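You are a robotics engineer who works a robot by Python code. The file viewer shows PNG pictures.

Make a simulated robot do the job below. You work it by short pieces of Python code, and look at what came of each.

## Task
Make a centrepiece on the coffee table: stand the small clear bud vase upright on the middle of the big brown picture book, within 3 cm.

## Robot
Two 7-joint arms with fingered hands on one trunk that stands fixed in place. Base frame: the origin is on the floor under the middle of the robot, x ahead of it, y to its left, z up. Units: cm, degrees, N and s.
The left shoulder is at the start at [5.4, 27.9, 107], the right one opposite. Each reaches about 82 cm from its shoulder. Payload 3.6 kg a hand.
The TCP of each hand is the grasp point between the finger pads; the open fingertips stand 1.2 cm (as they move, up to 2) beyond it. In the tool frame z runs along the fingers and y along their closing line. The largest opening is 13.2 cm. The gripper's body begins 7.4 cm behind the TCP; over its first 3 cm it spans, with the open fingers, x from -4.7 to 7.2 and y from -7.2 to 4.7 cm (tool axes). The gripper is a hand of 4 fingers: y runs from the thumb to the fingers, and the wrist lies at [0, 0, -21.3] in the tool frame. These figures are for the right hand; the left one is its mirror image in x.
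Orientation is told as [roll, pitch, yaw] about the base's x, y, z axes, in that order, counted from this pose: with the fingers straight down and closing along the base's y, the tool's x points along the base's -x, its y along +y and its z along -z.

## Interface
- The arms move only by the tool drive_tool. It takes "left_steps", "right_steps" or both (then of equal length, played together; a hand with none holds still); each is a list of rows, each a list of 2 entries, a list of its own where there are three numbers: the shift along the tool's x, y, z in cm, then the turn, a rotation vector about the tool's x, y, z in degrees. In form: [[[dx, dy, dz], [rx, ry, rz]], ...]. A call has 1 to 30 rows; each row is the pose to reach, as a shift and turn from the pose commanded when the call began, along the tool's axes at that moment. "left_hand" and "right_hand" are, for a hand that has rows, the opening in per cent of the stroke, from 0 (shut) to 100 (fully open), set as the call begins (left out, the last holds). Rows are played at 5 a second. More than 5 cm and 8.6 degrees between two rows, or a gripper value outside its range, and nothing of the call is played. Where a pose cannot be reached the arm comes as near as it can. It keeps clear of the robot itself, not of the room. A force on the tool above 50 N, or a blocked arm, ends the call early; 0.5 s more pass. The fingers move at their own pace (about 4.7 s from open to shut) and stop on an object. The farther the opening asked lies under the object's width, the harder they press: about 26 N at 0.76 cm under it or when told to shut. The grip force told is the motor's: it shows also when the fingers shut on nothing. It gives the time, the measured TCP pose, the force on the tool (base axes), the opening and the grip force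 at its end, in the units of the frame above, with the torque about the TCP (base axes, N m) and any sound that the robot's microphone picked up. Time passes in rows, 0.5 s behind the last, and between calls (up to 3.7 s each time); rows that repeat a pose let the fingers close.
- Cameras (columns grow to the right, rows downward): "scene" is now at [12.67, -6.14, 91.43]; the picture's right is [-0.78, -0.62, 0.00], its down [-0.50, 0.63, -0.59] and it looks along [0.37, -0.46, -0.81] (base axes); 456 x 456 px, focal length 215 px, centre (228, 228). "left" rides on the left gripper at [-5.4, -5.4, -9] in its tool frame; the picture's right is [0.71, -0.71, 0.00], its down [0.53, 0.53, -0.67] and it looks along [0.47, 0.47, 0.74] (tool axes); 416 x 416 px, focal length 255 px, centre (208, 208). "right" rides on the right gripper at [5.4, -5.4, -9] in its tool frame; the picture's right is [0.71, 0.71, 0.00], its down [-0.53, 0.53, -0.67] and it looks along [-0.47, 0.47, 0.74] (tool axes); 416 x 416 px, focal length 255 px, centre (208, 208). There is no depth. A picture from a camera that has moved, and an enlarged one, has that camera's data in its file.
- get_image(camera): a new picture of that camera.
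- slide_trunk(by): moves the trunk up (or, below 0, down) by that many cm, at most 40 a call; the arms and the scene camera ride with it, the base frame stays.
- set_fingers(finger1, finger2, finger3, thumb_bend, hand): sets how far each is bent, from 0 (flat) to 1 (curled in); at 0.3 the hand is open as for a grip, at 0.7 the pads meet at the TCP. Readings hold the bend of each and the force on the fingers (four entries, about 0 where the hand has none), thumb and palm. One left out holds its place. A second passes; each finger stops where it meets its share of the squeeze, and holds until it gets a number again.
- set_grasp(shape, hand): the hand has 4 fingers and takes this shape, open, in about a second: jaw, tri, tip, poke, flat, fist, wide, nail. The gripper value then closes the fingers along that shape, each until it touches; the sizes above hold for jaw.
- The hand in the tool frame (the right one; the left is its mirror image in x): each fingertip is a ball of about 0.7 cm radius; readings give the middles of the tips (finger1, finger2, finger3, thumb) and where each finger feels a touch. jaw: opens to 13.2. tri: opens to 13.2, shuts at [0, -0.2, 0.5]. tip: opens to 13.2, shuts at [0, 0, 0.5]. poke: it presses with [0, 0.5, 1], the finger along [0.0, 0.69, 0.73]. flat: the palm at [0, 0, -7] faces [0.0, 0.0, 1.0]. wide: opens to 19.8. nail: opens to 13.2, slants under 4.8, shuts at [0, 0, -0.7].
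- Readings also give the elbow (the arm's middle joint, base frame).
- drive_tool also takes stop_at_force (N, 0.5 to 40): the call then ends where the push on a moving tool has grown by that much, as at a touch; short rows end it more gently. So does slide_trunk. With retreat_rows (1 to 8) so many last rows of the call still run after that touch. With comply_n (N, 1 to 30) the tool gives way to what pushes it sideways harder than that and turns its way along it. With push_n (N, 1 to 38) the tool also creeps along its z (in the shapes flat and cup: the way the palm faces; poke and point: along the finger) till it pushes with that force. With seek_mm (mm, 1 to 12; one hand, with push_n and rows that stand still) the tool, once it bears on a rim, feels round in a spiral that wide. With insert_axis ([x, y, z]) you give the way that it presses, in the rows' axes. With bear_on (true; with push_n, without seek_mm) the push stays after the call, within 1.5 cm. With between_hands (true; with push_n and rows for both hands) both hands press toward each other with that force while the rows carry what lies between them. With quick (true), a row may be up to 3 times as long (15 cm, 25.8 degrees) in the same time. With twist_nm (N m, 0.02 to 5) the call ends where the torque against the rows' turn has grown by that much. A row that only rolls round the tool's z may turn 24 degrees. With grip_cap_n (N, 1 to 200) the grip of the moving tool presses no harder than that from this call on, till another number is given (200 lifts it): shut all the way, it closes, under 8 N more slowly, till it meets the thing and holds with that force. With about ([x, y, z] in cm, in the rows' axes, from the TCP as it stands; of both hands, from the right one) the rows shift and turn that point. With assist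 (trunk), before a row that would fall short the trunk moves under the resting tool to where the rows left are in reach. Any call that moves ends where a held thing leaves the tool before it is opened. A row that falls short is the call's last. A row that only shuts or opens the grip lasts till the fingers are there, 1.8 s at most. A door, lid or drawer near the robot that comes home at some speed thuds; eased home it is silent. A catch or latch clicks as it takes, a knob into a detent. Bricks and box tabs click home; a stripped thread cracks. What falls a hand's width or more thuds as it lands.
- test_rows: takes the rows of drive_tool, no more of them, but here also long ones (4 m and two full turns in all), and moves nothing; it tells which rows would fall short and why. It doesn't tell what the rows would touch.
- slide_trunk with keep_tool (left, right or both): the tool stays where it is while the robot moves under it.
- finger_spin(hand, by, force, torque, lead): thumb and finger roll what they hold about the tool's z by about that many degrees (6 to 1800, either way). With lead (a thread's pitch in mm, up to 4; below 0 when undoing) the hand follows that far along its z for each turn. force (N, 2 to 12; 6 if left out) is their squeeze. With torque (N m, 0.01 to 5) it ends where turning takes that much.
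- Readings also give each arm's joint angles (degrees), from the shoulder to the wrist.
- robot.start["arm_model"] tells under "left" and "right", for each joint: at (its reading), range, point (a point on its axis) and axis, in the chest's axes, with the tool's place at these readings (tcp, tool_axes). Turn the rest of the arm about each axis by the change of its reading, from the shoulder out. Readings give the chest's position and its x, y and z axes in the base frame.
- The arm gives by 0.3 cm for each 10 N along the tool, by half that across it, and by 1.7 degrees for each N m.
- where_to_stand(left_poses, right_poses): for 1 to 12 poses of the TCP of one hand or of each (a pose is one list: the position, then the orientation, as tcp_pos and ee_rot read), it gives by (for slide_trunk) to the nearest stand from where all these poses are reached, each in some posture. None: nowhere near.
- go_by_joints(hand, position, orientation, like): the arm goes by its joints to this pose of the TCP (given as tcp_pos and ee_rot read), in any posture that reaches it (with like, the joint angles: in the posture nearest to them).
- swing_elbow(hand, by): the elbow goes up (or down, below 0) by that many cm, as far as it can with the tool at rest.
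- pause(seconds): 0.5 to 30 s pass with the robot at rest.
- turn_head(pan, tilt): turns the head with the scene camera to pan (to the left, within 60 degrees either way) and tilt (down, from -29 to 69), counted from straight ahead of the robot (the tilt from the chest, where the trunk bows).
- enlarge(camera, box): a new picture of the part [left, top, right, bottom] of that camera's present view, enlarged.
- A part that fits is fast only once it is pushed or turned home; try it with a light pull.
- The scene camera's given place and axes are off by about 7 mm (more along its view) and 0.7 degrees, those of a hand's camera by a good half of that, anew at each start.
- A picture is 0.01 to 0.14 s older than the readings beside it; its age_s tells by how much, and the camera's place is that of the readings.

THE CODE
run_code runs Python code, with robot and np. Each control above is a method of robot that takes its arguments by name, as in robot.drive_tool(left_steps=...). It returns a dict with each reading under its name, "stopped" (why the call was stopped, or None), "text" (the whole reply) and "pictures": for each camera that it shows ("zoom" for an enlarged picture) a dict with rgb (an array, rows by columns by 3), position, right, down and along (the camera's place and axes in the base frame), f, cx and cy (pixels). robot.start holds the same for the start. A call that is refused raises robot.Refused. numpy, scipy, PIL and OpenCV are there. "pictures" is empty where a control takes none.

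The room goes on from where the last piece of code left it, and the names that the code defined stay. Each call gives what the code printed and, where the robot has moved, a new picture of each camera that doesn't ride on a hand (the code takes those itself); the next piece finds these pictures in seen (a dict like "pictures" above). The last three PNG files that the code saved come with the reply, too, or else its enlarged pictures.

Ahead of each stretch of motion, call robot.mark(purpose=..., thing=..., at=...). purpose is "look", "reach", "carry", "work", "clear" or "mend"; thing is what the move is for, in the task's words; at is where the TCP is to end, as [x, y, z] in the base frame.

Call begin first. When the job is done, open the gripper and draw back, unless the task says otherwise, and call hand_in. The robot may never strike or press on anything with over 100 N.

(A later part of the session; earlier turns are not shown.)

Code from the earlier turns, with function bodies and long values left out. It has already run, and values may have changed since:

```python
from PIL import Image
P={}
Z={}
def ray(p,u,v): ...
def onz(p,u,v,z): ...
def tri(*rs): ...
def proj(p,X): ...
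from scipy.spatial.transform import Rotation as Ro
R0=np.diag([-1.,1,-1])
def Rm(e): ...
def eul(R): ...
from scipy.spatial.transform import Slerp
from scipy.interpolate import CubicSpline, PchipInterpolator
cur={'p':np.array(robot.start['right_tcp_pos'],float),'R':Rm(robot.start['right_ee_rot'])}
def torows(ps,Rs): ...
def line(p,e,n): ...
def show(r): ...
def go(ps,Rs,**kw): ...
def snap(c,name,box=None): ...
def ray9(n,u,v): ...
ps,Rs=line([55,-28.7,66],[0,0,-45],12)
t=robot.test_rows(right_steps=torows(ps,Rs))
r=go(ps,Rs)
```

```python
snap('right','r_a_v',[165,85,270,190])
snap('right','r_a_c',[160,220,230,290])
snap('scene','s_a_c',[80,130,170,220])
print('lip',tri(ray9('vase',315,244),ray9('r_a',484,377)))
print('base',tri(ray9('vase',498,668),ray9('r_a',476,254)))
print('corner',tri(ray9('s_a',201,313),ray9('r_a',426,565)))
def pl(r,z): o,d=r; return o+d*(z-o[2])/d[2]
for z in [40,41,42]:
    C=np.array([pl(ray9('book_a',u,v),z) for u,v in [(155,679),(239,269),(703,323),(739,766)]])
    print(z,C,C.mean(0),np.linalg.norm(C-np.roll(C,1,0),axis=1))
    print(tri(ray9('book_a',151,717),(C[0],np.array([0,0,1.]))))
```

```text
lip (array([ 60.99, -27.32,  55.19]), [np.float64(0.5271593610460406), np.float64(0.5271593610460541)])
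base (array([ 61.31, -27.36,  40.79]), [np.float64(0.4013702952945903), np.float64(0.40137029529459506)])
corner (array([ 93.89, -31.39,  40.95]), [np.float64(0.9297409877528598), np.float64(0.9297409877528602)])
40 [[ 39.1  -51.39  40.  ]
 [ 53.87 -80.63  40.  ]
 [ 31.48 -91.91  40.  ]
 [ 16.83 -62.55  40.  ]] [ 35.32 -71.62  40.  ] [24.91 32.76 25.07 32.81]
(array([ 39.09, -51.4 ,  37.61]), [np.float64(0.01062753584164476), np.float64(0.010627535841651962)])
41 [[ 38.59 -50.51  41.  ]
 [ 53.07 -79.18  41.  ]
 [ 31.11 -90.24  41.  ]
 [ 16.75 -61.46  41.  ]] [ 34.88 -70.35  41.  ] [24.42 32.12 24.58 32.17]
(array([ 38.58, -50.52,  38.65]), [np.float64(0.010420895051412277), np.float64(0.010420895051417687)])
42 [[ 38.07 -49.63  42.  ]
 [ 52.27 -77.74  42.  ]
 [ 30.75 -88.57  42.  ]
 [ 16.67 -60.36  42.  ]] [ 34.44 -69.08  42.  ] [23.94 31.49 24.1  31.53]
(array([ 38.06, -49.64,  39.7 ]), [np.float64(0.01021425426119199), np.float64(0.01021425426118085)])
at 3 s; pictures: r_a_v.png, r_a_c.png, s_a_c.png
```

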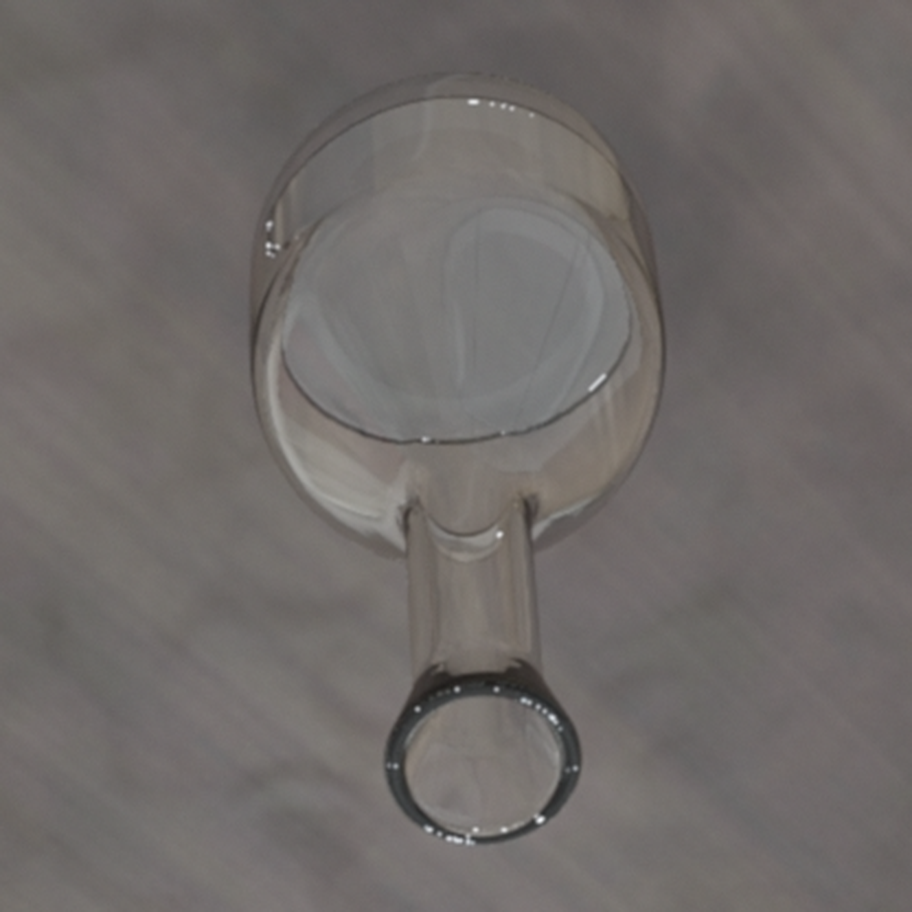

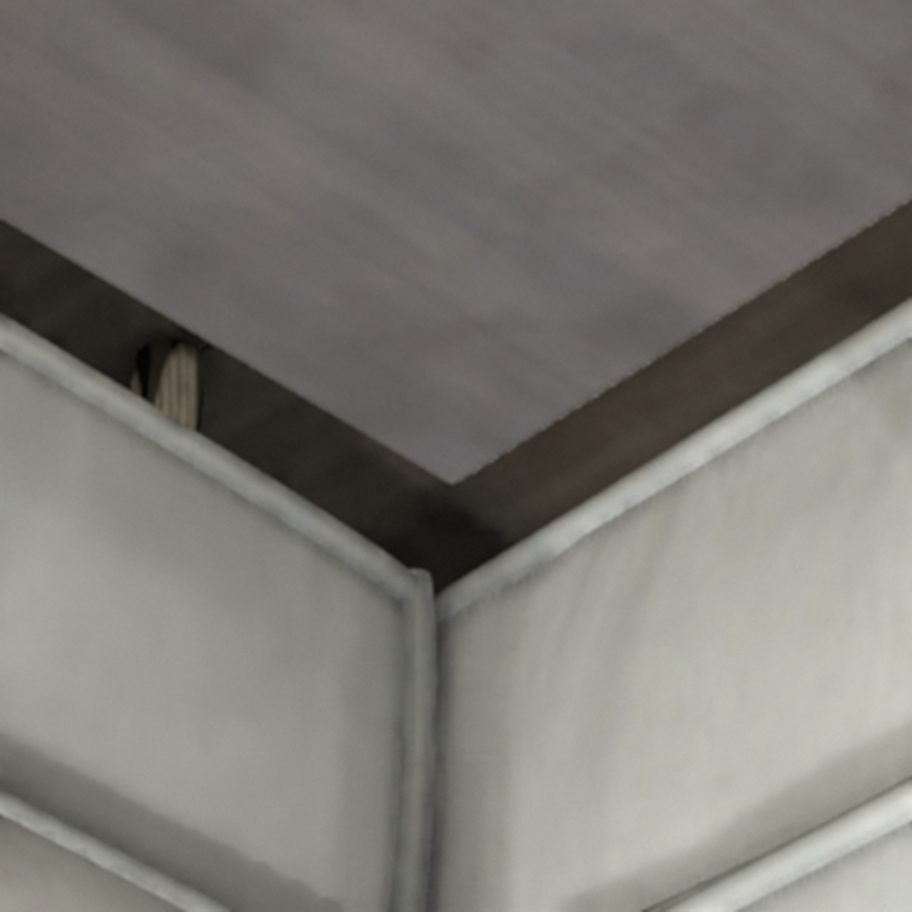

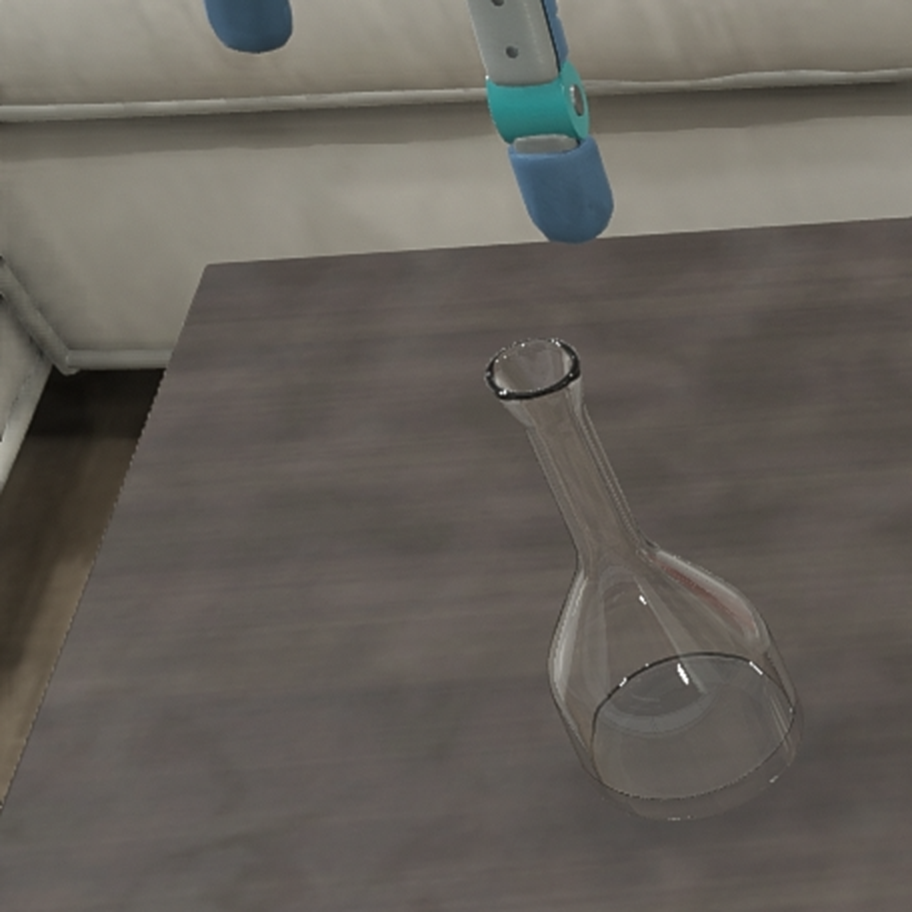

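```python
from scipy.optimize import least_squares
Z['s0']=P['scene'];Z['r0']=P['right'];Z['l0']=P['left']
camof={'s0':0,'vase':0,'book':0,'tab':0,'h':0,'s_a':0,'book_a':0,'s_a_c':0,'r0':1,'r1':1,'r2':1,'r_a':1,'r_a_v':1,'r_a_c':1,'l0':2}
obs=[('c1','tab',193,612),('c1','r1',410,434),('hd','h',178,407),('hd','r2',400,545),('bc','h',182,697),('bc','r2',591,301),
('btn','s0',424,750),('btn','r0',655,260),('btn','l0',571,156),
('lip','vase',315,244),('lip','s_a_c',533,369),('lip','r_a_v',483,762),
('flo','vase',495,646),('flo','s_a_c',694,726),('flo','r_a_v',455,270),
('c2','s_a_c',206,265),('c2','r_a_c',452,484),
('b0','book_a',155,679),('b1','book_a',239,269),('b2','book_a',703,323),('b3','book_a',739,766),('b0l','book_a',151,717)]
def cam(n,x):
    p=Z[n];i=camof[n];e=x[6*i:6*i+6]
    R=np.array([p['right'],p['down'],p['along']]).T
    R2=R@Ro.from_rotvec(e[3:],degrees=True).as_matrix()
    return dict(position=p['position']+R@e[:3],right=R2[:,0],down=R2[:,1],along=R2[:,2],f=p['f'],cx=p['cx'],cy=p['cy'],rgb=p['rgb'])
def cray(n,u,v,x=None):
    p=cam(n,X if x is None else x);s=p['rgb'].shape[1]/912;return ray(p,u*s,v*s)
known={}
def BA(extra=None):
    global X,PT
    names=sorted({o[0] for o in obs})
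    x0=[0.]*18
    for nm in names:
        rs=[ray9(*o[1:4]) for o in obs if o[0]==nm]
        if nm in known: x0+=list(known[nm]);continue
        if len(rs)>1 and max(np.linalg.norm(a[0]-rs[0][0]) for a in rs)>5: x0+=list(tri(*rs)[0])
        else: x0+=list(pl(rs[0],41))
    def f(x):
        pt={nm:x[18+3*i:21+3*i] for i,nm in enumerate(names)}
        res=list(x[:18]/np.array([.45,.45,.7,.45,.45,.45]+[.25,.25,.4,.25,.25,.25]*2))
        for o in obs:
            oo,d=cray(*o[1:4],x);v=pt[o[0]]-oo;v/=np.linalg.norm(v)
            sig=np.hypot(0.0012,2*Z[o[1]]['rgb'].shape[1]/912/Z[o[1]]['f'])
            res+=list(np.cross(v,d)/sig)
        for nm in known:
            if nm in pt: res+=list((pt[nm]-known[nm])/.15)
        res+=[(pt['c1'][2]-pt['c2'][2])/.15,(pt['b0l'][2]-pt['c2'][2])/.15,(pt['flo'][2]-pt['c2'][2]-.8)/.3]
        res+=list((pt['lip']-pt['flo'])[:2]/.05)+list((pt['b0']-pt['b0l'])[:2]/.05)
        res+=[(pt[b][2]-pt['b0'][2])/.05 for b in['b1','b2','b3']]
        res+=list((pt['b0']+pt['b2']-pt['b1']-pt['b3'])/.1)
        res+=[(np.linalg.norm(pt['b0']-pt['b2'])-np.linalg.norm(pt['b1']-pt['b3']))/.1]
        if extra: res+=extra(pt)
        return np.array(res)
    s=least_squares(f,x0);X=s.x
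    sd=np.sqrt(np.diag(np.linalg.pinv(s.jac.T@s.jac)))
    PT={nm:X[18+3*i:21+3*i] for i,nm in enumerate(names)}
    print('cost',s.cost,X[:18].reshape(3,6))
    for i,nm in enumerate(names): print(nm,PT[nm],sd[18+3*i:21+3*i])
    print('book mid',np.mean([PT[b] for b in['b0','b1','b2','b3']],0))
BA()
tips=[np.array(r['right_tcp_pos'])+Rm(r['right_ee_rot'])@np.array(t) for t in r['right_fingertips']]
print([proj(cam('s_a_c',X),t)*2 for t in tips],[proj(Z['s_a_c'],t)*2 for t in tips])
print(robot.where_to_stand(right_poses=[[62,-27.5,51,0,0,-45],[62,-27.5,60,0,0,-45],[35,-70,60,0,0,-90],[35,-70,53,0,0,-90],[35,-70,66,0,0,-90]])['text'])
```

```text
cost 10.704833031594612 [[-0.1   0.27  1.23 -0.5  -0.06 -0.01]
 [ 0.14  0.2  -0.12 -0.61  0.09  0.04]
 [ 0.06 -0.   -0.04  0.01  0.06  0.03]]
b0 [ 38.11 -49.35  40.68] [0.27 0.35 0.57]
b0l [ 38.11 -49.35  38.39] [0.26 0.35 0.54]
b1 [ 52.04 -76.93  40.68] [0.44 0.62 0.57]
b2 [ 30.78 -87.67  40.68] [0.37 0.73 0.57]
b3 [ 16.85 -60.09  40.68] [0.26 0.49 0.57]
bc [ 24.81 -22.16   9.06] [0.25 0.28 1.1 ]
btn [17.48 -5.18 24.07] [0.28 0.34 0.78]
c1 [59.47  5.73 38.32] [0.38 0.41 0.51]
c2 [ 97.15 -31.68  38.39] [0.51 0.27 0.52]
flo [ 62.3  -27.38  39.39] [0.29 0.2  0.48]
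hd [ 27.49 -25.28  28.87] [0.21 0.24 0.69]
lip [ 62.33 -27.37  53.38] [0.3  0.2  0.39]
book mid [ 34.45 -68.51  40.68]
[array([557.34, 193.69]), array([250.2 ,  17.86]), array([ 639.82, -179.23]), array([955.9 , -31.66])] [array([579.57, 251.3 ]), array([280.21,  78.2 ]), array([ 657.39, -115.96]), array([965.05,  29.78])]
by: -30.0
at 3 s; pictures: scene
```

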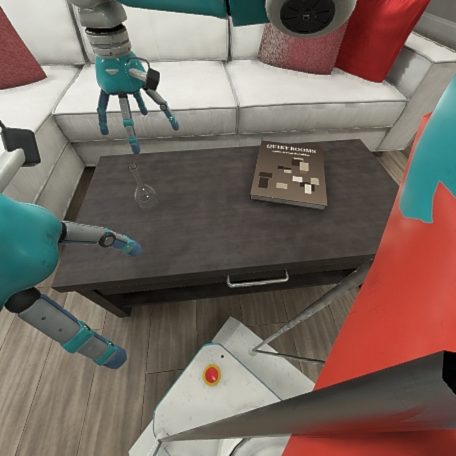

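```python
known['f1a']=tips[0];known['f2a']=tips[1]
obs+=[('f1a','s_a_c',570,207),('f2a','s_a_c',250,17)]
robot.mark(purpose='reach',thing='small clear bud vase',at=[55,-28.7,66])
r=robot.slide_trunk(by=-30,keep_tool='right');print(r['text'])
snap('right','r_b');snap('scene','s_b')
```

```text
time_s: 8.4
left_tcp_pos: [28.96, -1.85, 40.24]
left_ee_rot: [0.0, 0.3, 0.0]
left_contact_force: [0.4, -0.1, 0.3]
left_wrist_torque: [0.04, 0.03, -0.03]
left_width: 13.2
left_grasp_force: 0.0
left_shape: jaw
left_bend: [0.3, 0.3, 0.3, 0.3]
left_finger forces: [0.0, 0.0, 0.0, 0.1, 0.1, 0.0]
left_fingertips: [[-7.27, 0.02, 0.5], [-0.02, 7.29, 0.54], [7.28, 0.03, 0.61], [0.01, -7.25, 0.5]]
left_joint angles: [85.6, 15.8, -82.3, 116.7, -119.9, 95.1, 27.7]
left_elbow: [40.0, 24.84, 60.45]
right_tcp_pos: [54.77, -28.76, 66.44]
right_ee_rot: [-0.1, -0.1, -45.2]
right_contact_force: [0.6, -0.6, -0.4]
right_wrist_torque: [0.0, -0.01, -0.03]
right_width: 13.2
right_grasp_force: 0.1
right_shape: jaw
right_bend: [0.3, 0.3, 0.3, 0.3]
right_finger forces: [0.0, 0.0, 0.0, 0.0, 0.0, 0.0]
right_fingertips: [[7.19, 0.02, 0.43], [0.0, 7.2, 0.56], [-7.21, 0.06, 0.51], [0.04, -7.26, 0.48]]
right_joint angles: [90.8, 65.4, -36.0, 99.9, 90.4, -115.7, 8.9]
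right_elbow: [37.19, -47.83, 75.19]
trunk travel left (down, up): [-3.6, 64.0]
chest position: [8.79, 0.02, 75.88]
chest axes: [[0.9101, 0.0, -0.4144], [0.0, 1.0, 0.0], [0.4144, 0.0, 0.9101]]
head pan, tilt: [-51.5, 53.6]
at 8 s; pictures: scene, r_b.png, s_b.png
```

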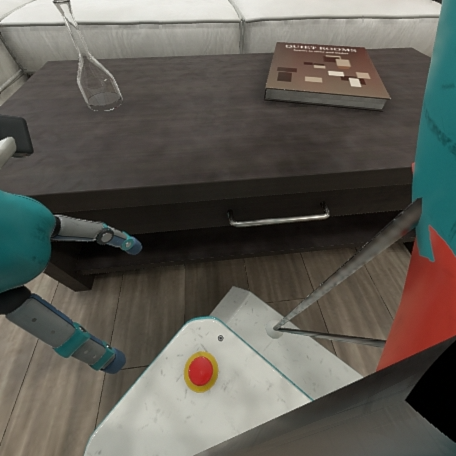

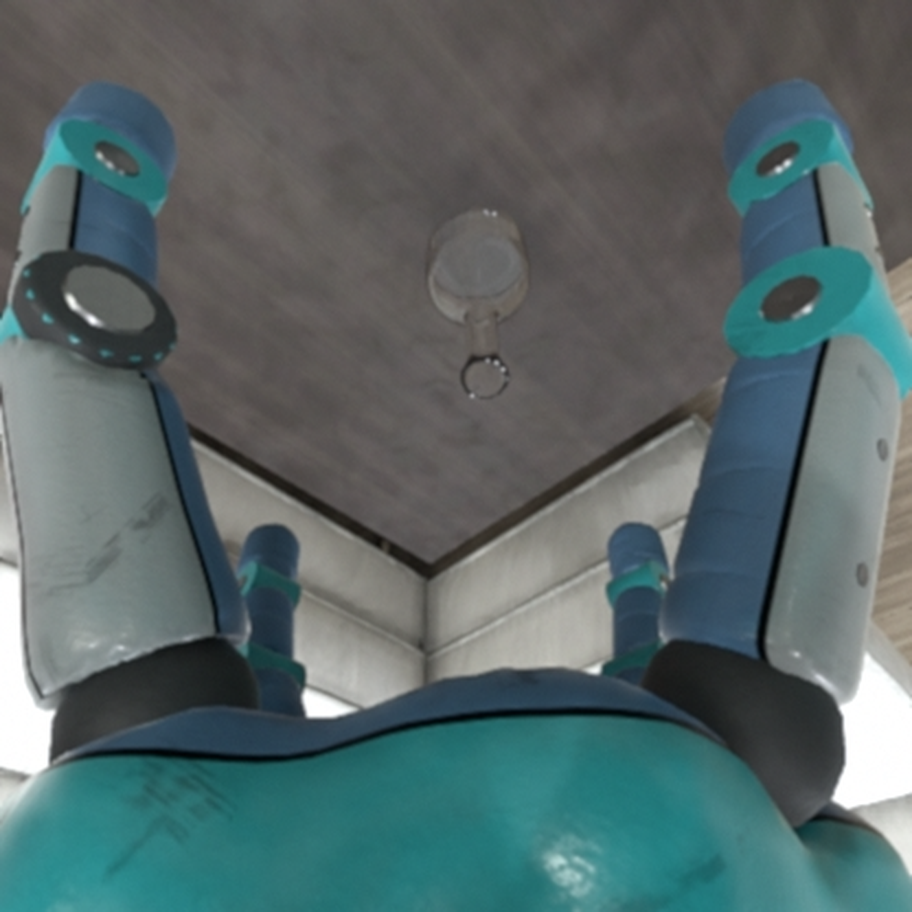

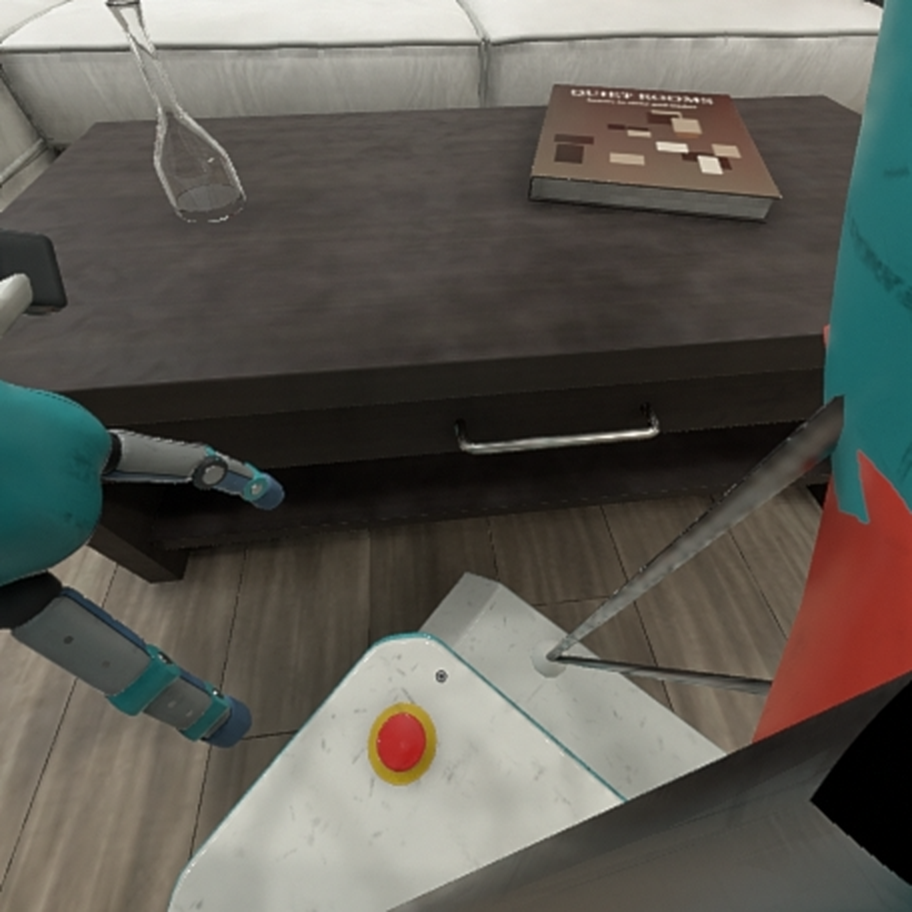

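```python
cur['p']=np.array(r['right_tcp_pos'],float);cur['R']=Rm(r['right_ee_rot'])
print({k:v for k,v in Z['s_b'].items() if k!='rgb'})
snap('scene','s_b_v',[25,0,145,120]);snap('scene','s_b_b',[258,10,398,150]);snap('scene','s_b_h',[200,190,310,300])
```

```text
{'position': array([13.23, -6.13, 60.41]), 'right': array([-0.78, -0.62,  0.  ]), 'down': array([-0.5 ,  0.63, -0.59]), 'along': array([ 0.37, -0.46, -0.81]), 'f': 215.2, 'cx': 228.0, 'cy': 228.0, 'age_s': 0.019}
at 8 s; pictures: s_b_v.png, s_b_b.png, s_b_h.png
```

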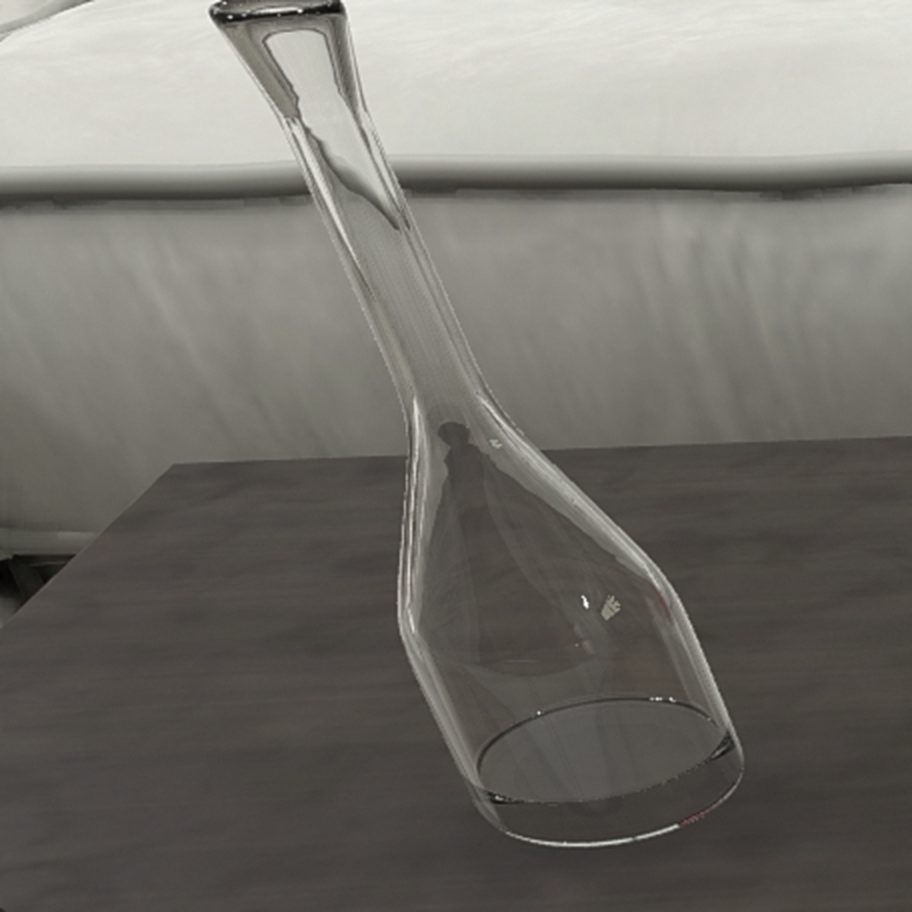

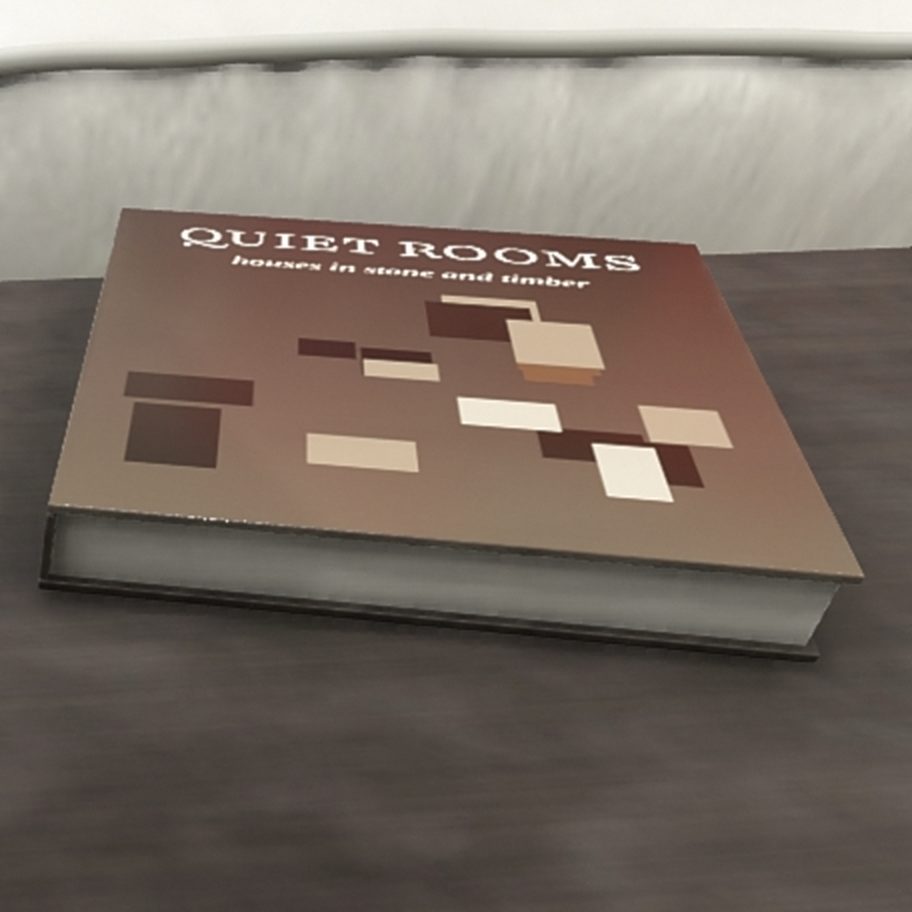

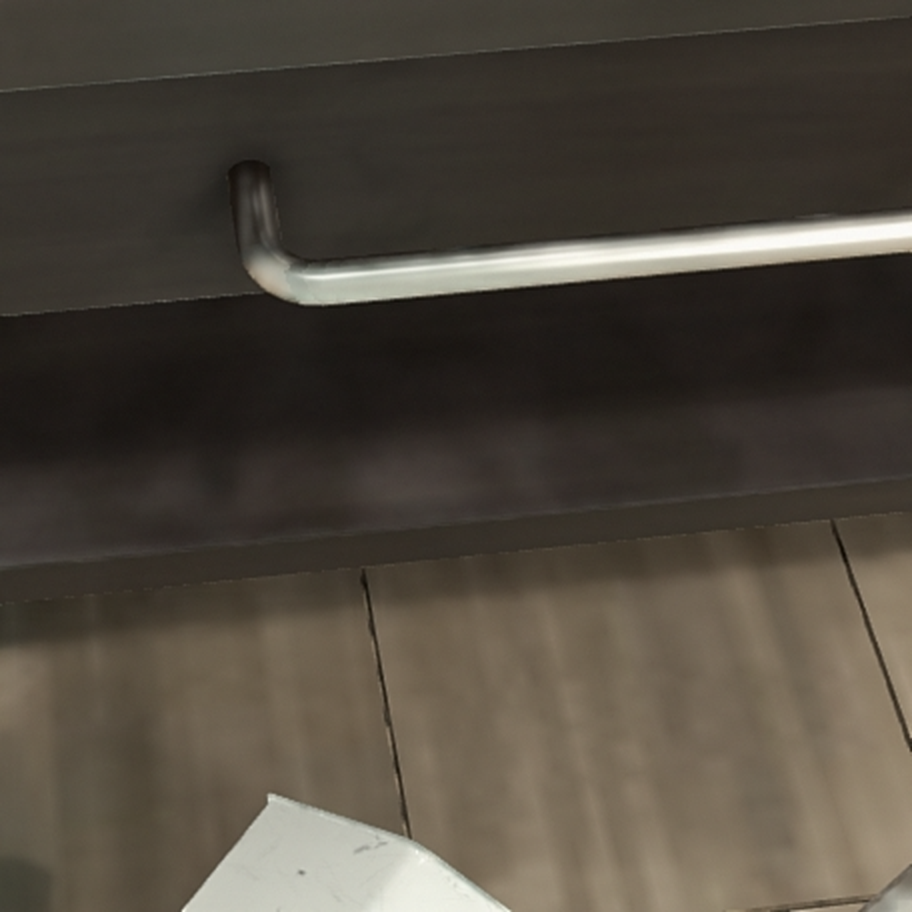

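```python
camof.update(s_b=0,s_b_v=0,s_b_b=0,s_b_h=0,r_b=1)
obs+=[('lip','s_b_v',277,9),('flo','s_b_v',604,750),('c2','s_b_v',173,464),('b0','s_b_b',48,505),('b1','s_b_b',123,208),('b2','s_b_b',695,244),('b3','s_b_b',863,576),('b0l','s_b_b',39,588),('hd','s_b_h',272,272),('bc','s_b_h',270,794),('btn','s_b',401,741),('lip','r_b',485,376),('c2','r_b',430,564)]
BA()
V=PT['lip'].copy()
for nm,(a,b) in dict(lip=((209,14),(346,8)),necktop=((281,124),(368,113)),neckbot=((405,412),(492,396)),shoulder=((400,632),(676,596))).items():
    out=[]
    for u,v in (a,b):
        x,d=tri(cray('s_b_v',u,v),(V,np.array([0,0,1.])));out.append((round(x[2],2),round(2*d[0],2)))
    print(nm,out)
def path(wps,es,n):
    W=np.vstack([cur['p'],np.array(wps,float)])
    d=np.r_[0,np.cumsum(np.linalg.norm(np.diff(W,axis=0),axis=1)**0.6)];d/=d[-1]
    s=np.arange(1,n+1)/n; s=0.35*s+0.65*s*s*(3-2*s);s[-1]=1
    E=np.vstack([eul(cur['R']),np.array(es,float)])
    return list(PchipInterpolator(d,W)(s)),[Rm(e) for e in PchipInterpolator(d,E)(s)]
W=[[62.3,-27.4,57],[62.3,-27.4,50],[62.3,-27.4,58],[50,-50,59],[34.5,-68.5,58],[34.5,-68.5,52],[34.5,-68.5,64]]
for yb in [-45,-90]:
    t=robot.test_rows(right_steps=torows([np.array(w) for w in W],[Rm([0,0,y]) for y in [-45,-45,-45,(yb-45)/2,yb,yb,yb]]));print(t['text'])
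```

```text
cost 16.206286632116438 [[-0.16  0.22  0.92 -0.62 -0.05  0.01]
 [ 0.17  0.29 -0.16 -0.57  0.15  0.16]
 [ 0.04  0.04  0.03 -0.04  0.03  0.03]]
b0 [ 38.12 -49.37  40.6 ] [0.2  0.18 0.2 ]
b0l [ 38.12 -49.38  38.19] [0.2  0.19 0.2 ]
b1 [ 52.06 -76.99  40.6 ] [0.26 0.32 0.2 ]
b2 [ 30.72 -87.77  40.6 ] [0.27 0.34 0.2 ]
b3 [ 16.78 -60.14  40.6 ] [0.21 0.25 0.2 ]
bc [ 24.71 -22.     8.76] [0.19 0.15 0.48]
btn [17.4  -5.01 24.03] [0.22 0.2  0.57]
c1 [59.74  6.05 38.13] [0.29 0.18 0.23]
c2 [ 97.51 -31.64  38.2 ] [0.29 0.21 0.21]
f1a [ 49.68 -23.79  65.56] [0.13 0.11 0.12]
f2a [ 59.99 -23.68  65.64] [0.14 0.11 0.12]
flo [ 62.45 -27.29  39.29] [0.19 0.13 0.19]
hd [ 27.48 -25.14  28.63] [0.17 0.13 0.27]
lip [ 62.51 -27.29  53.26] [0.19 0.12 0.18]
book mid [ 34.42 -68.57  40.6 ]
lip [(np.float64(53.14), np.float64(1.24)), (np.float64(53.07), np.float64(1.21))]
necktop [(np.float64(51.54), np.float64(0.86)), (np.float64(51.57), np.float64(0.81))]
neckbot [(np.float64(46.78), np.float64(0.99)), (np.float64(46.83), np.float64(0.92))]
shoulder [(np.float64(42.78), np.float64(3.24)), (np.float64(42.47), np.float64(3.21))]
every row is in reach
right fingertips at the last pose, as now bent (base frame): [[29.6, -63.6, 63.2], [39.7, -63.5, 63.2], [39.8, -73.7, 63.2], [29.5, -73.8, 63.2]]
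every row is in reach
right fingertips at the last pose, as now bent (base frame): [[34.6, -61.4, 63.2], [41.9, -68.6, 63.2], [34.7, -75.8, 63.2], [27.4, -68.7, 63.2]]
at 8 s; pictures: scene
```

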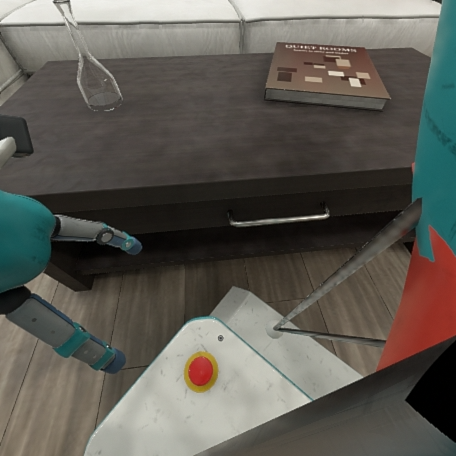

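```python
robot.mark(purpose='look',thing='small clear bud vase',at=[54.8,-28.8,66.4])
robot.turn_head(pan=-48,tilt=28)
G=np.array([62.5,-27.3,49.4])
ps,Rs=path([[G[0],G[1],57.5],G],[[0,0,-45]]*2,16)
print(np.array(ps))
t=robot.test_rows(right_steps=torows(ps,Rs));print(t['text'])
if 'every row' in t['text']:
    robot.mark(purpose='reach',thing='small clear bud vase',at=list(G))
    r=go(ps,Rs,right_hand=48)
    snap('right','r_c');p=snap('scene','s_c');u,v=proj(p,G);snap('scene','s_c_v',[u-60,v-55,u+60,v+65])
```

```text
[[ 55.4  -28.64  66.01]
 [ 56.3  -28.47  65.37]
 [ 57.4  -28.26  64.55]
 [ 58.62 -28.03  63.56]
 [ 59.85 -27.8   62.43]
 [ 60.97 -27.59  61.19]
 [ 61.85 -27.42  59.87]
 [ 62.38 -27.32  58.48]
 [ 62.5  -27.3   57.07]
 [ 62.5  -27.3   55.66]
 [ 62.5  -27.3   54.28]
 [ 62.5  -27.3   52.98]
 [ 62.5  -27.3   51.79]
 [ 62.5  -27.3   50.77]
 [ 62.5  -27.3   49.96]
 [ 62.5  -27.3   49.4 ]]
every row is in reach
right fingertips at the last pose, as now bent (base frame): [[57.4, -22.2, 48.7], [67.5, -22.2, 48.7], [67.6, -32.4, 48.6], [57.3, -32.5, 48.7]]
stopped None
time_s 13.3
right_tcp_pos [62.65, -27.36, 49.14]
right_ee_rot [0.0, 0.2, -44.6]
right_contact_force [0.2, -1.5, 0.5]
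right_wrist_torque [0.01, -0.02, 0.0]
right_width 6.36
right_grasp_force 0.1
right_finger forces [0.0, 0.2, 0.0, 0.1, 0.0, 0.1]
right_fingertips [[3.85, 0.02, 0.51], [-0.05, 3.78, 0.59], [-3.78, -0.01, 0.46], [-0.02, -3.8, 0.53]]
right_joint angles [90.1, 57.3, -61.0, 80.6, 81.8, -89.0, -3.2]
right_elbow [39.25, -44.6, 71.22]
left_tcp_pos [29.08, -1.82, 40.05]
left_contact_force [0.7, 0.0, -0.1]
chest position [8.86, -0.11, 75.62]
trunk travel left (down, up) [-3.6, 64.0]
at 13 s; pictures: scene, r_c.png, s_c.png, s_c_v.png
```

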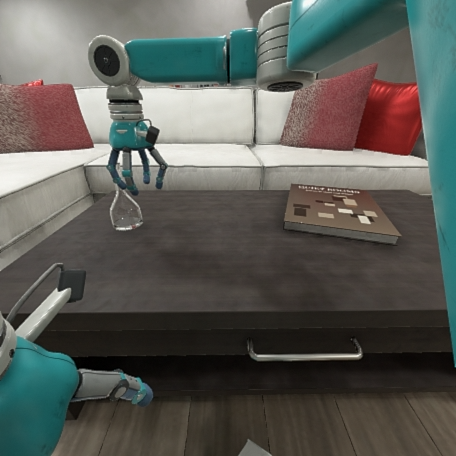

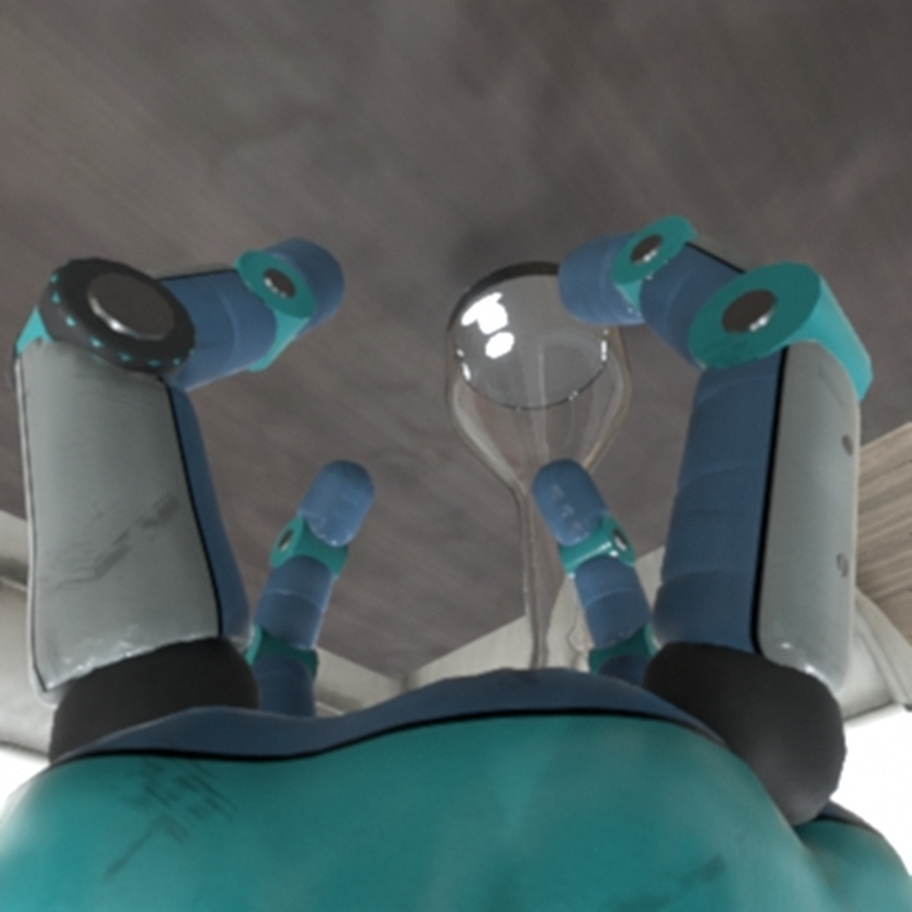

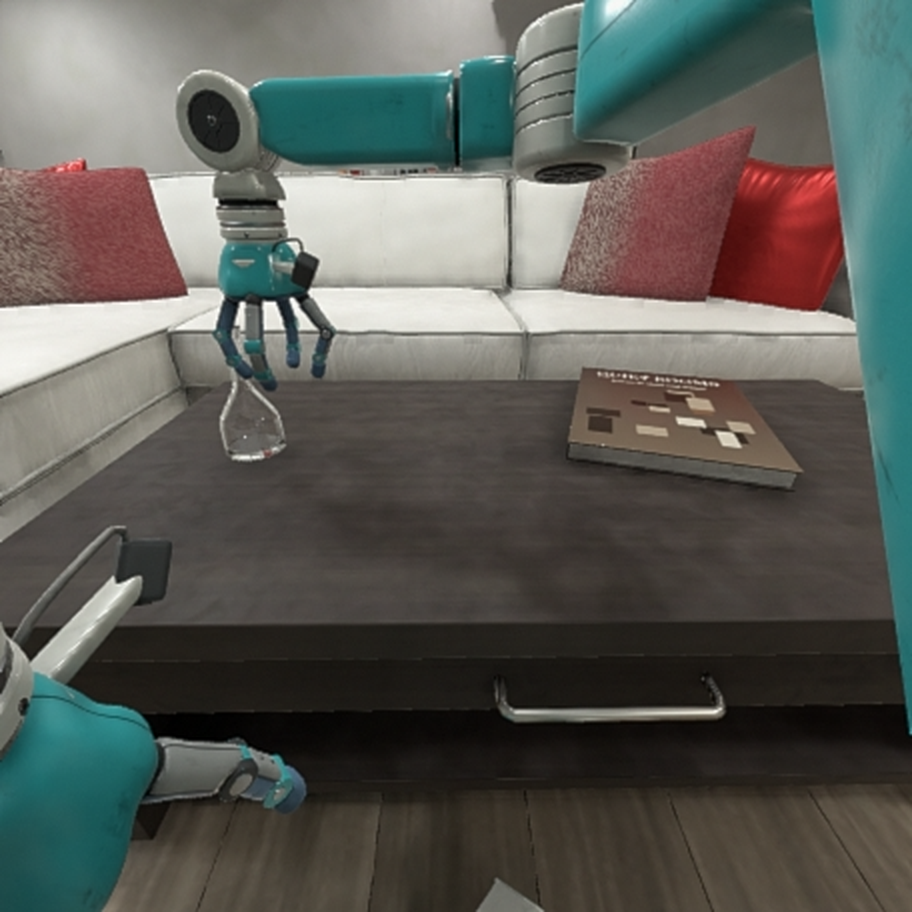

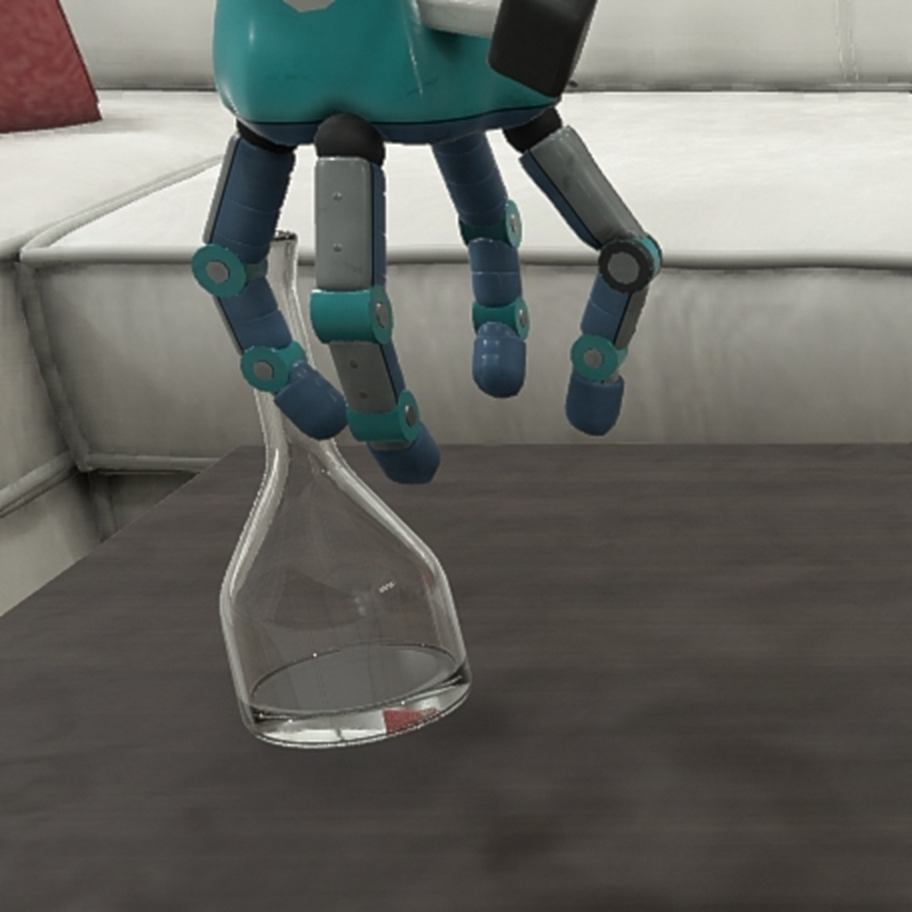

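```python
print(r['text'])
camof.update(s_c=0,s_c_v=0,r_c=1,r_d=1,s_d=0,r_d2=1)
for n in ['s_c_v','r_c','s_c']:
    s=912/Z[n]['rgb'].shape[1]
    print(n,{k:v for k,v in Z[n].items() if k!='rgb'})
    for q in ['lip','flo','c2','b0','b3']: print('  ',q,proj(cam(n,X),PT[q])*s)
print('flo now',tri(cray('s_c_v',356,678),cray('r_c',531,342)))
snap('right','r_d',[145,110,345,310]);snap('right','r_d2',[205,205,305,305]);snap('scene','s_d',[85,155,165,235])
```

```text
time_s: 13.3
left_tcp_pos: [29.08, -1.82, 40.05]
left_ee_rot: [0.0, 0.3, 0.0]
left_contact_force: [0.7, 0.0, -0.1]
left_wrist_torque: [-0.03, 0.02, -0.01]
left_width: 13.2
left_grasp_force: 0.1
left_shape: jaw
left_bend: [0.3, 0.3, 0.3, 0.3]
left_finger forces: [0.0, 0.0, 0.0, 0.0, 0.0, 0.0]
left_fingertips: [[-7.27, 0.02, 0.5], [-0.02, 7.29, 0.54], [7.28, 0.03, 0.61], [0.01, -7.25, 0.5]]
left_joint angles: [85.8, 15.9, -82.1, 116.9, -119.8, 95.4, 27.9]
left_elbow: [40.46, 24.73, 60.17]
right_tcp_pos: [62.65, -27.36, 49.14]
right_ee_rot: [0.0, 0.2, -44.6]
right_contact_force: [0.2, -1.5, 0.5]
right_wrist_torque: [0.01, -0.02, 0.0]
right_width: 6.36
right_grasp_force: 0.1
right_shape: jaw
right_bend: [0.51, 0.51, 0.51, 0.51]
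right_finger forces: [0.0, 0.2, 0.0, 0.1, 0.0, 0.1]
right_fingertips: [[3.85, 0.02, 0.51], [-0.05, 3.78, 0.59], [-3.78, -0.01, 0.46], [-0.02, -3.8, 0.53]]
right_joint angles: [90.1, 57.3, -61.0, 80.6, 81.8, -89.0, -3.2]
right_elbow: [39.25, -44.6, 71.22]
right joints allow a turn about the tool's z of: [180.0, -170.0]
trunk travel left (down, up): [-3.6, 64.0]
chest position: [8.86, -0.11, 75.62]
chest axes: [[0.9085, 0.0, -0.418], [0.0, 1.0, 0.0], [0.418, 0.0, 0.9085]]
head pan, tilt: [-45.8, 28.0]
s_c_v {'position': array([15.23, -7.05, 64.21]), 'right': array([-0.72, -0.7 ,  0.  ]), 'down': array([-0.33,  0.34, -0.88]), 'along': array([ 0.62, -0.63, -0.47]), 'f': 817.6, 'cx': 558.6, 'cy': 364.8, 'age_s': 0.036}
   lip [421.44 252.32]
   flo [510.86 693.79]
   c2 [238.43 445.22]
   b0 [1543.72  674.34]
   b3 [2437.62  793.16]
r_c {'position': array([ 54.93, -27.49,  58.02]), 'right': array([-0.01,  1.  ,  0.  ]), 'down': array([0.74, 0.  , 0.67]), 'along': array([ 0.67,  0.01, -0.74]), 'f': 254.7, 'cx': 208.0, 'cy': 208.0, 'age_s': 0.038}
   lip [453.02 588.05]
   flo [451.35 238.86]
   c2 [395.13 683.27]
   b0 [-8243.9 -9177.8]
   b3 [1848.9  2166.67]
s_c {'position': array([15.23, -7.05, 64.21]), 'right': array([-0.72, -0.7 ,  0.  ]), 'down': array([-0.33,  0.34, -0.88]), 'along': array([ 0.62, -0.63, -0.47]), 'f': 215.2, 'cx': 228.0, 'cy': 228.0, 'age_s': 0.036}
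   lip [272.87 330.38]
   flo [296.4  446.57]
   c2 [224.7  381.15]
   b0 [568.27 441.46]
   b3 [803.55 472.73]
flo now (array([ 66.36, -24.14,  39.59]), [np.float64(0.10609628630852215), np.float64(0.10609628630853037)])
at 13 s; pictures: r_d.png, r_d2.png, s_d.png
```

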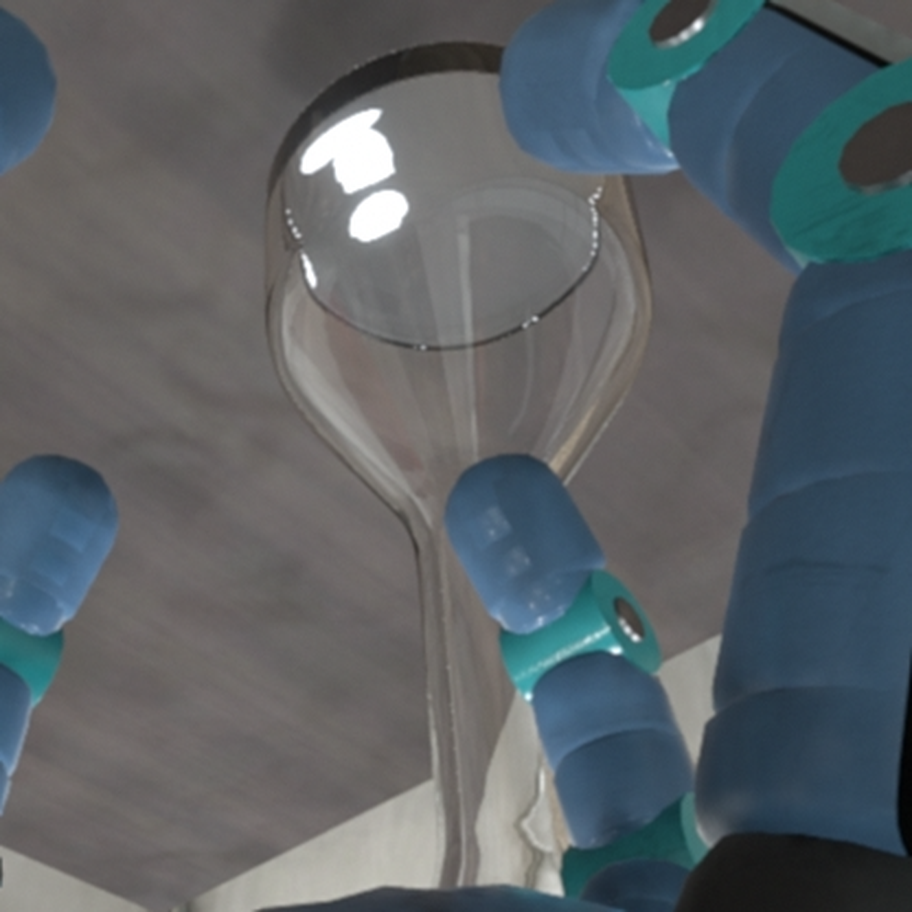

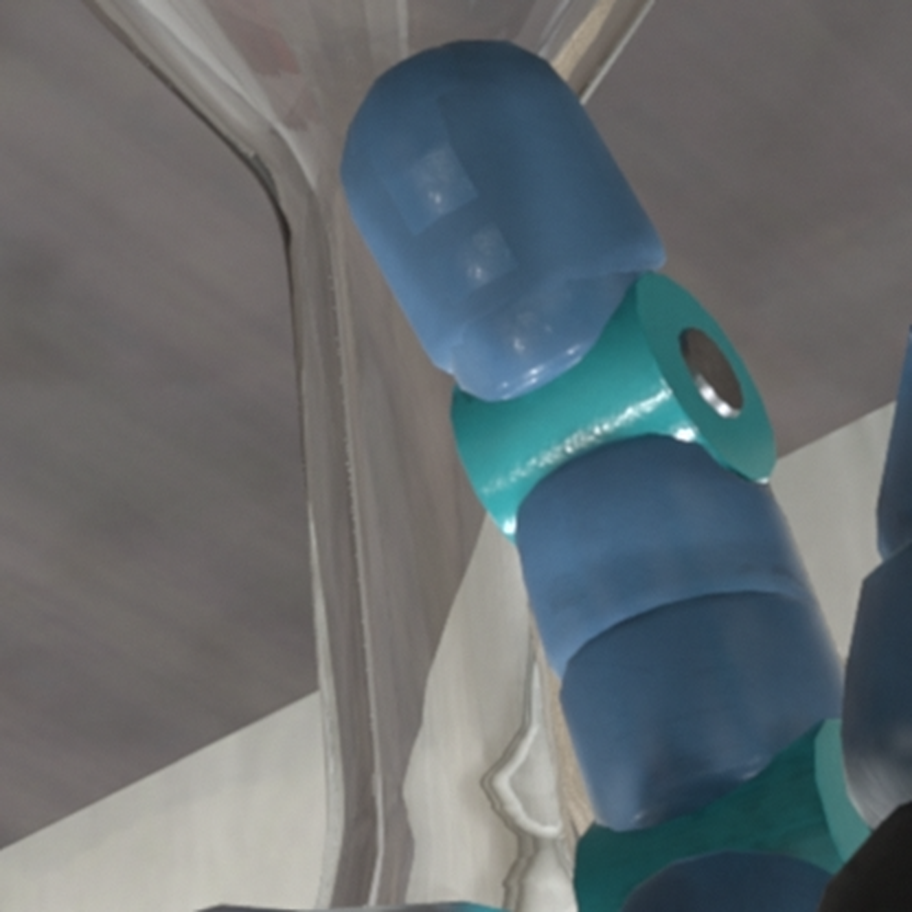

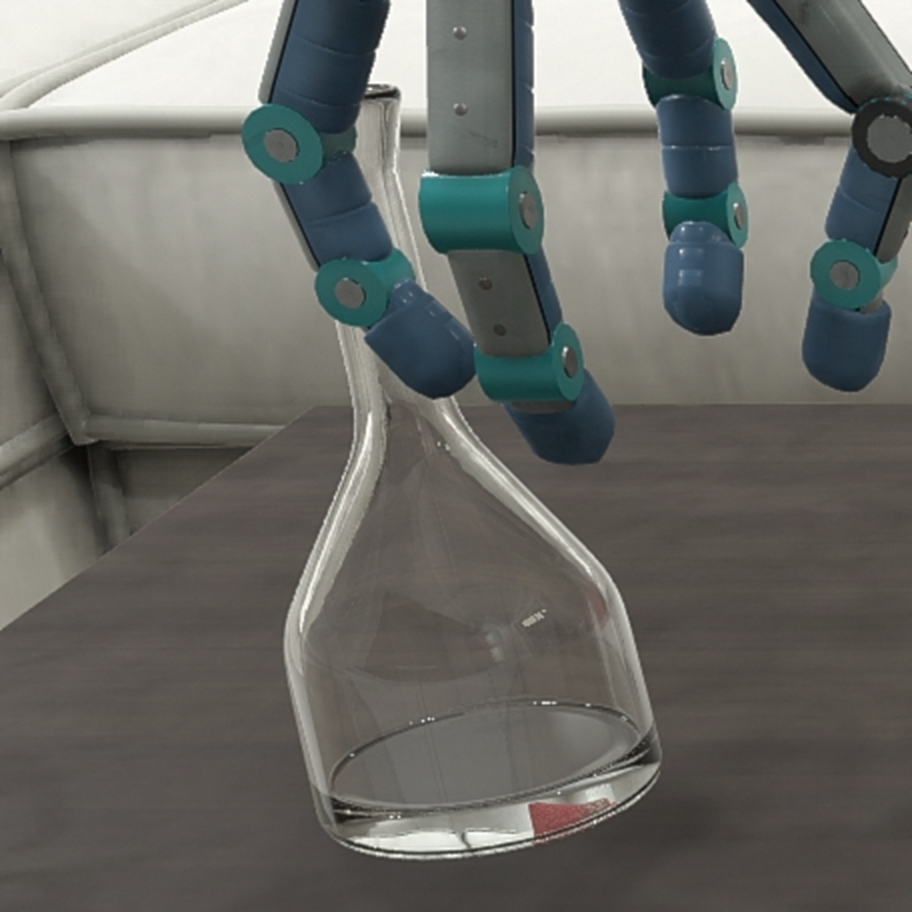

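```python
import cv2
prof=[(0,3.2),(0.3,3.35),(4.3,3.35),(8.6,1.0),(13.3,0.87),(15.05,1.33)]
def overlay(n,base,axis,out):
    p=cam(n,X);s=912/p['rgb'].shape[1]
    im=np.array(Image.fromarray(p['rgb']).resize((912,912),Image.LANCZOS))
    a=np.array(axis,float);a/=np.linalg.norm(a);e1=np.cross(a,[1,0,0]);e1/=np.linalg.norm(e1);e2=np.cross(a,e1)
    th=np.linspace(0,2*np.pi,60)
    for h,rr in prof+[(1.05,3.0)]:
        q=proj(p,np.array(base)+a*h+rr*(np.outer(np.cos(th),e1)+np.outer(np.sin(th),e2)))*s
        for x in q: cv2.circle(im,(int(x[0]),int(x[1])),1,(255,255,0),-1)
    Image.fromarray(im).save(out)
overlay('s_b_v',[62.48,-27.29,38.2],[0,0,1],'o1.png')
overlay('s_d',[66.36,-24.14,38.45],[0,0,1],'o2.png')
overlay('r_d',[66.36,-24.14,38.45],[0,0,1],'o3.png')
print(tri(cray('s_d',489,757),cray('r_d',443,208)))
```

```text
(array([ 66.36, -24.14,  39.54]), [np.float64(0.10573655382484706), np.float64(0.10573655382485721)])
at 13 s; pictures: o1.png, o2.png, o3.png
```

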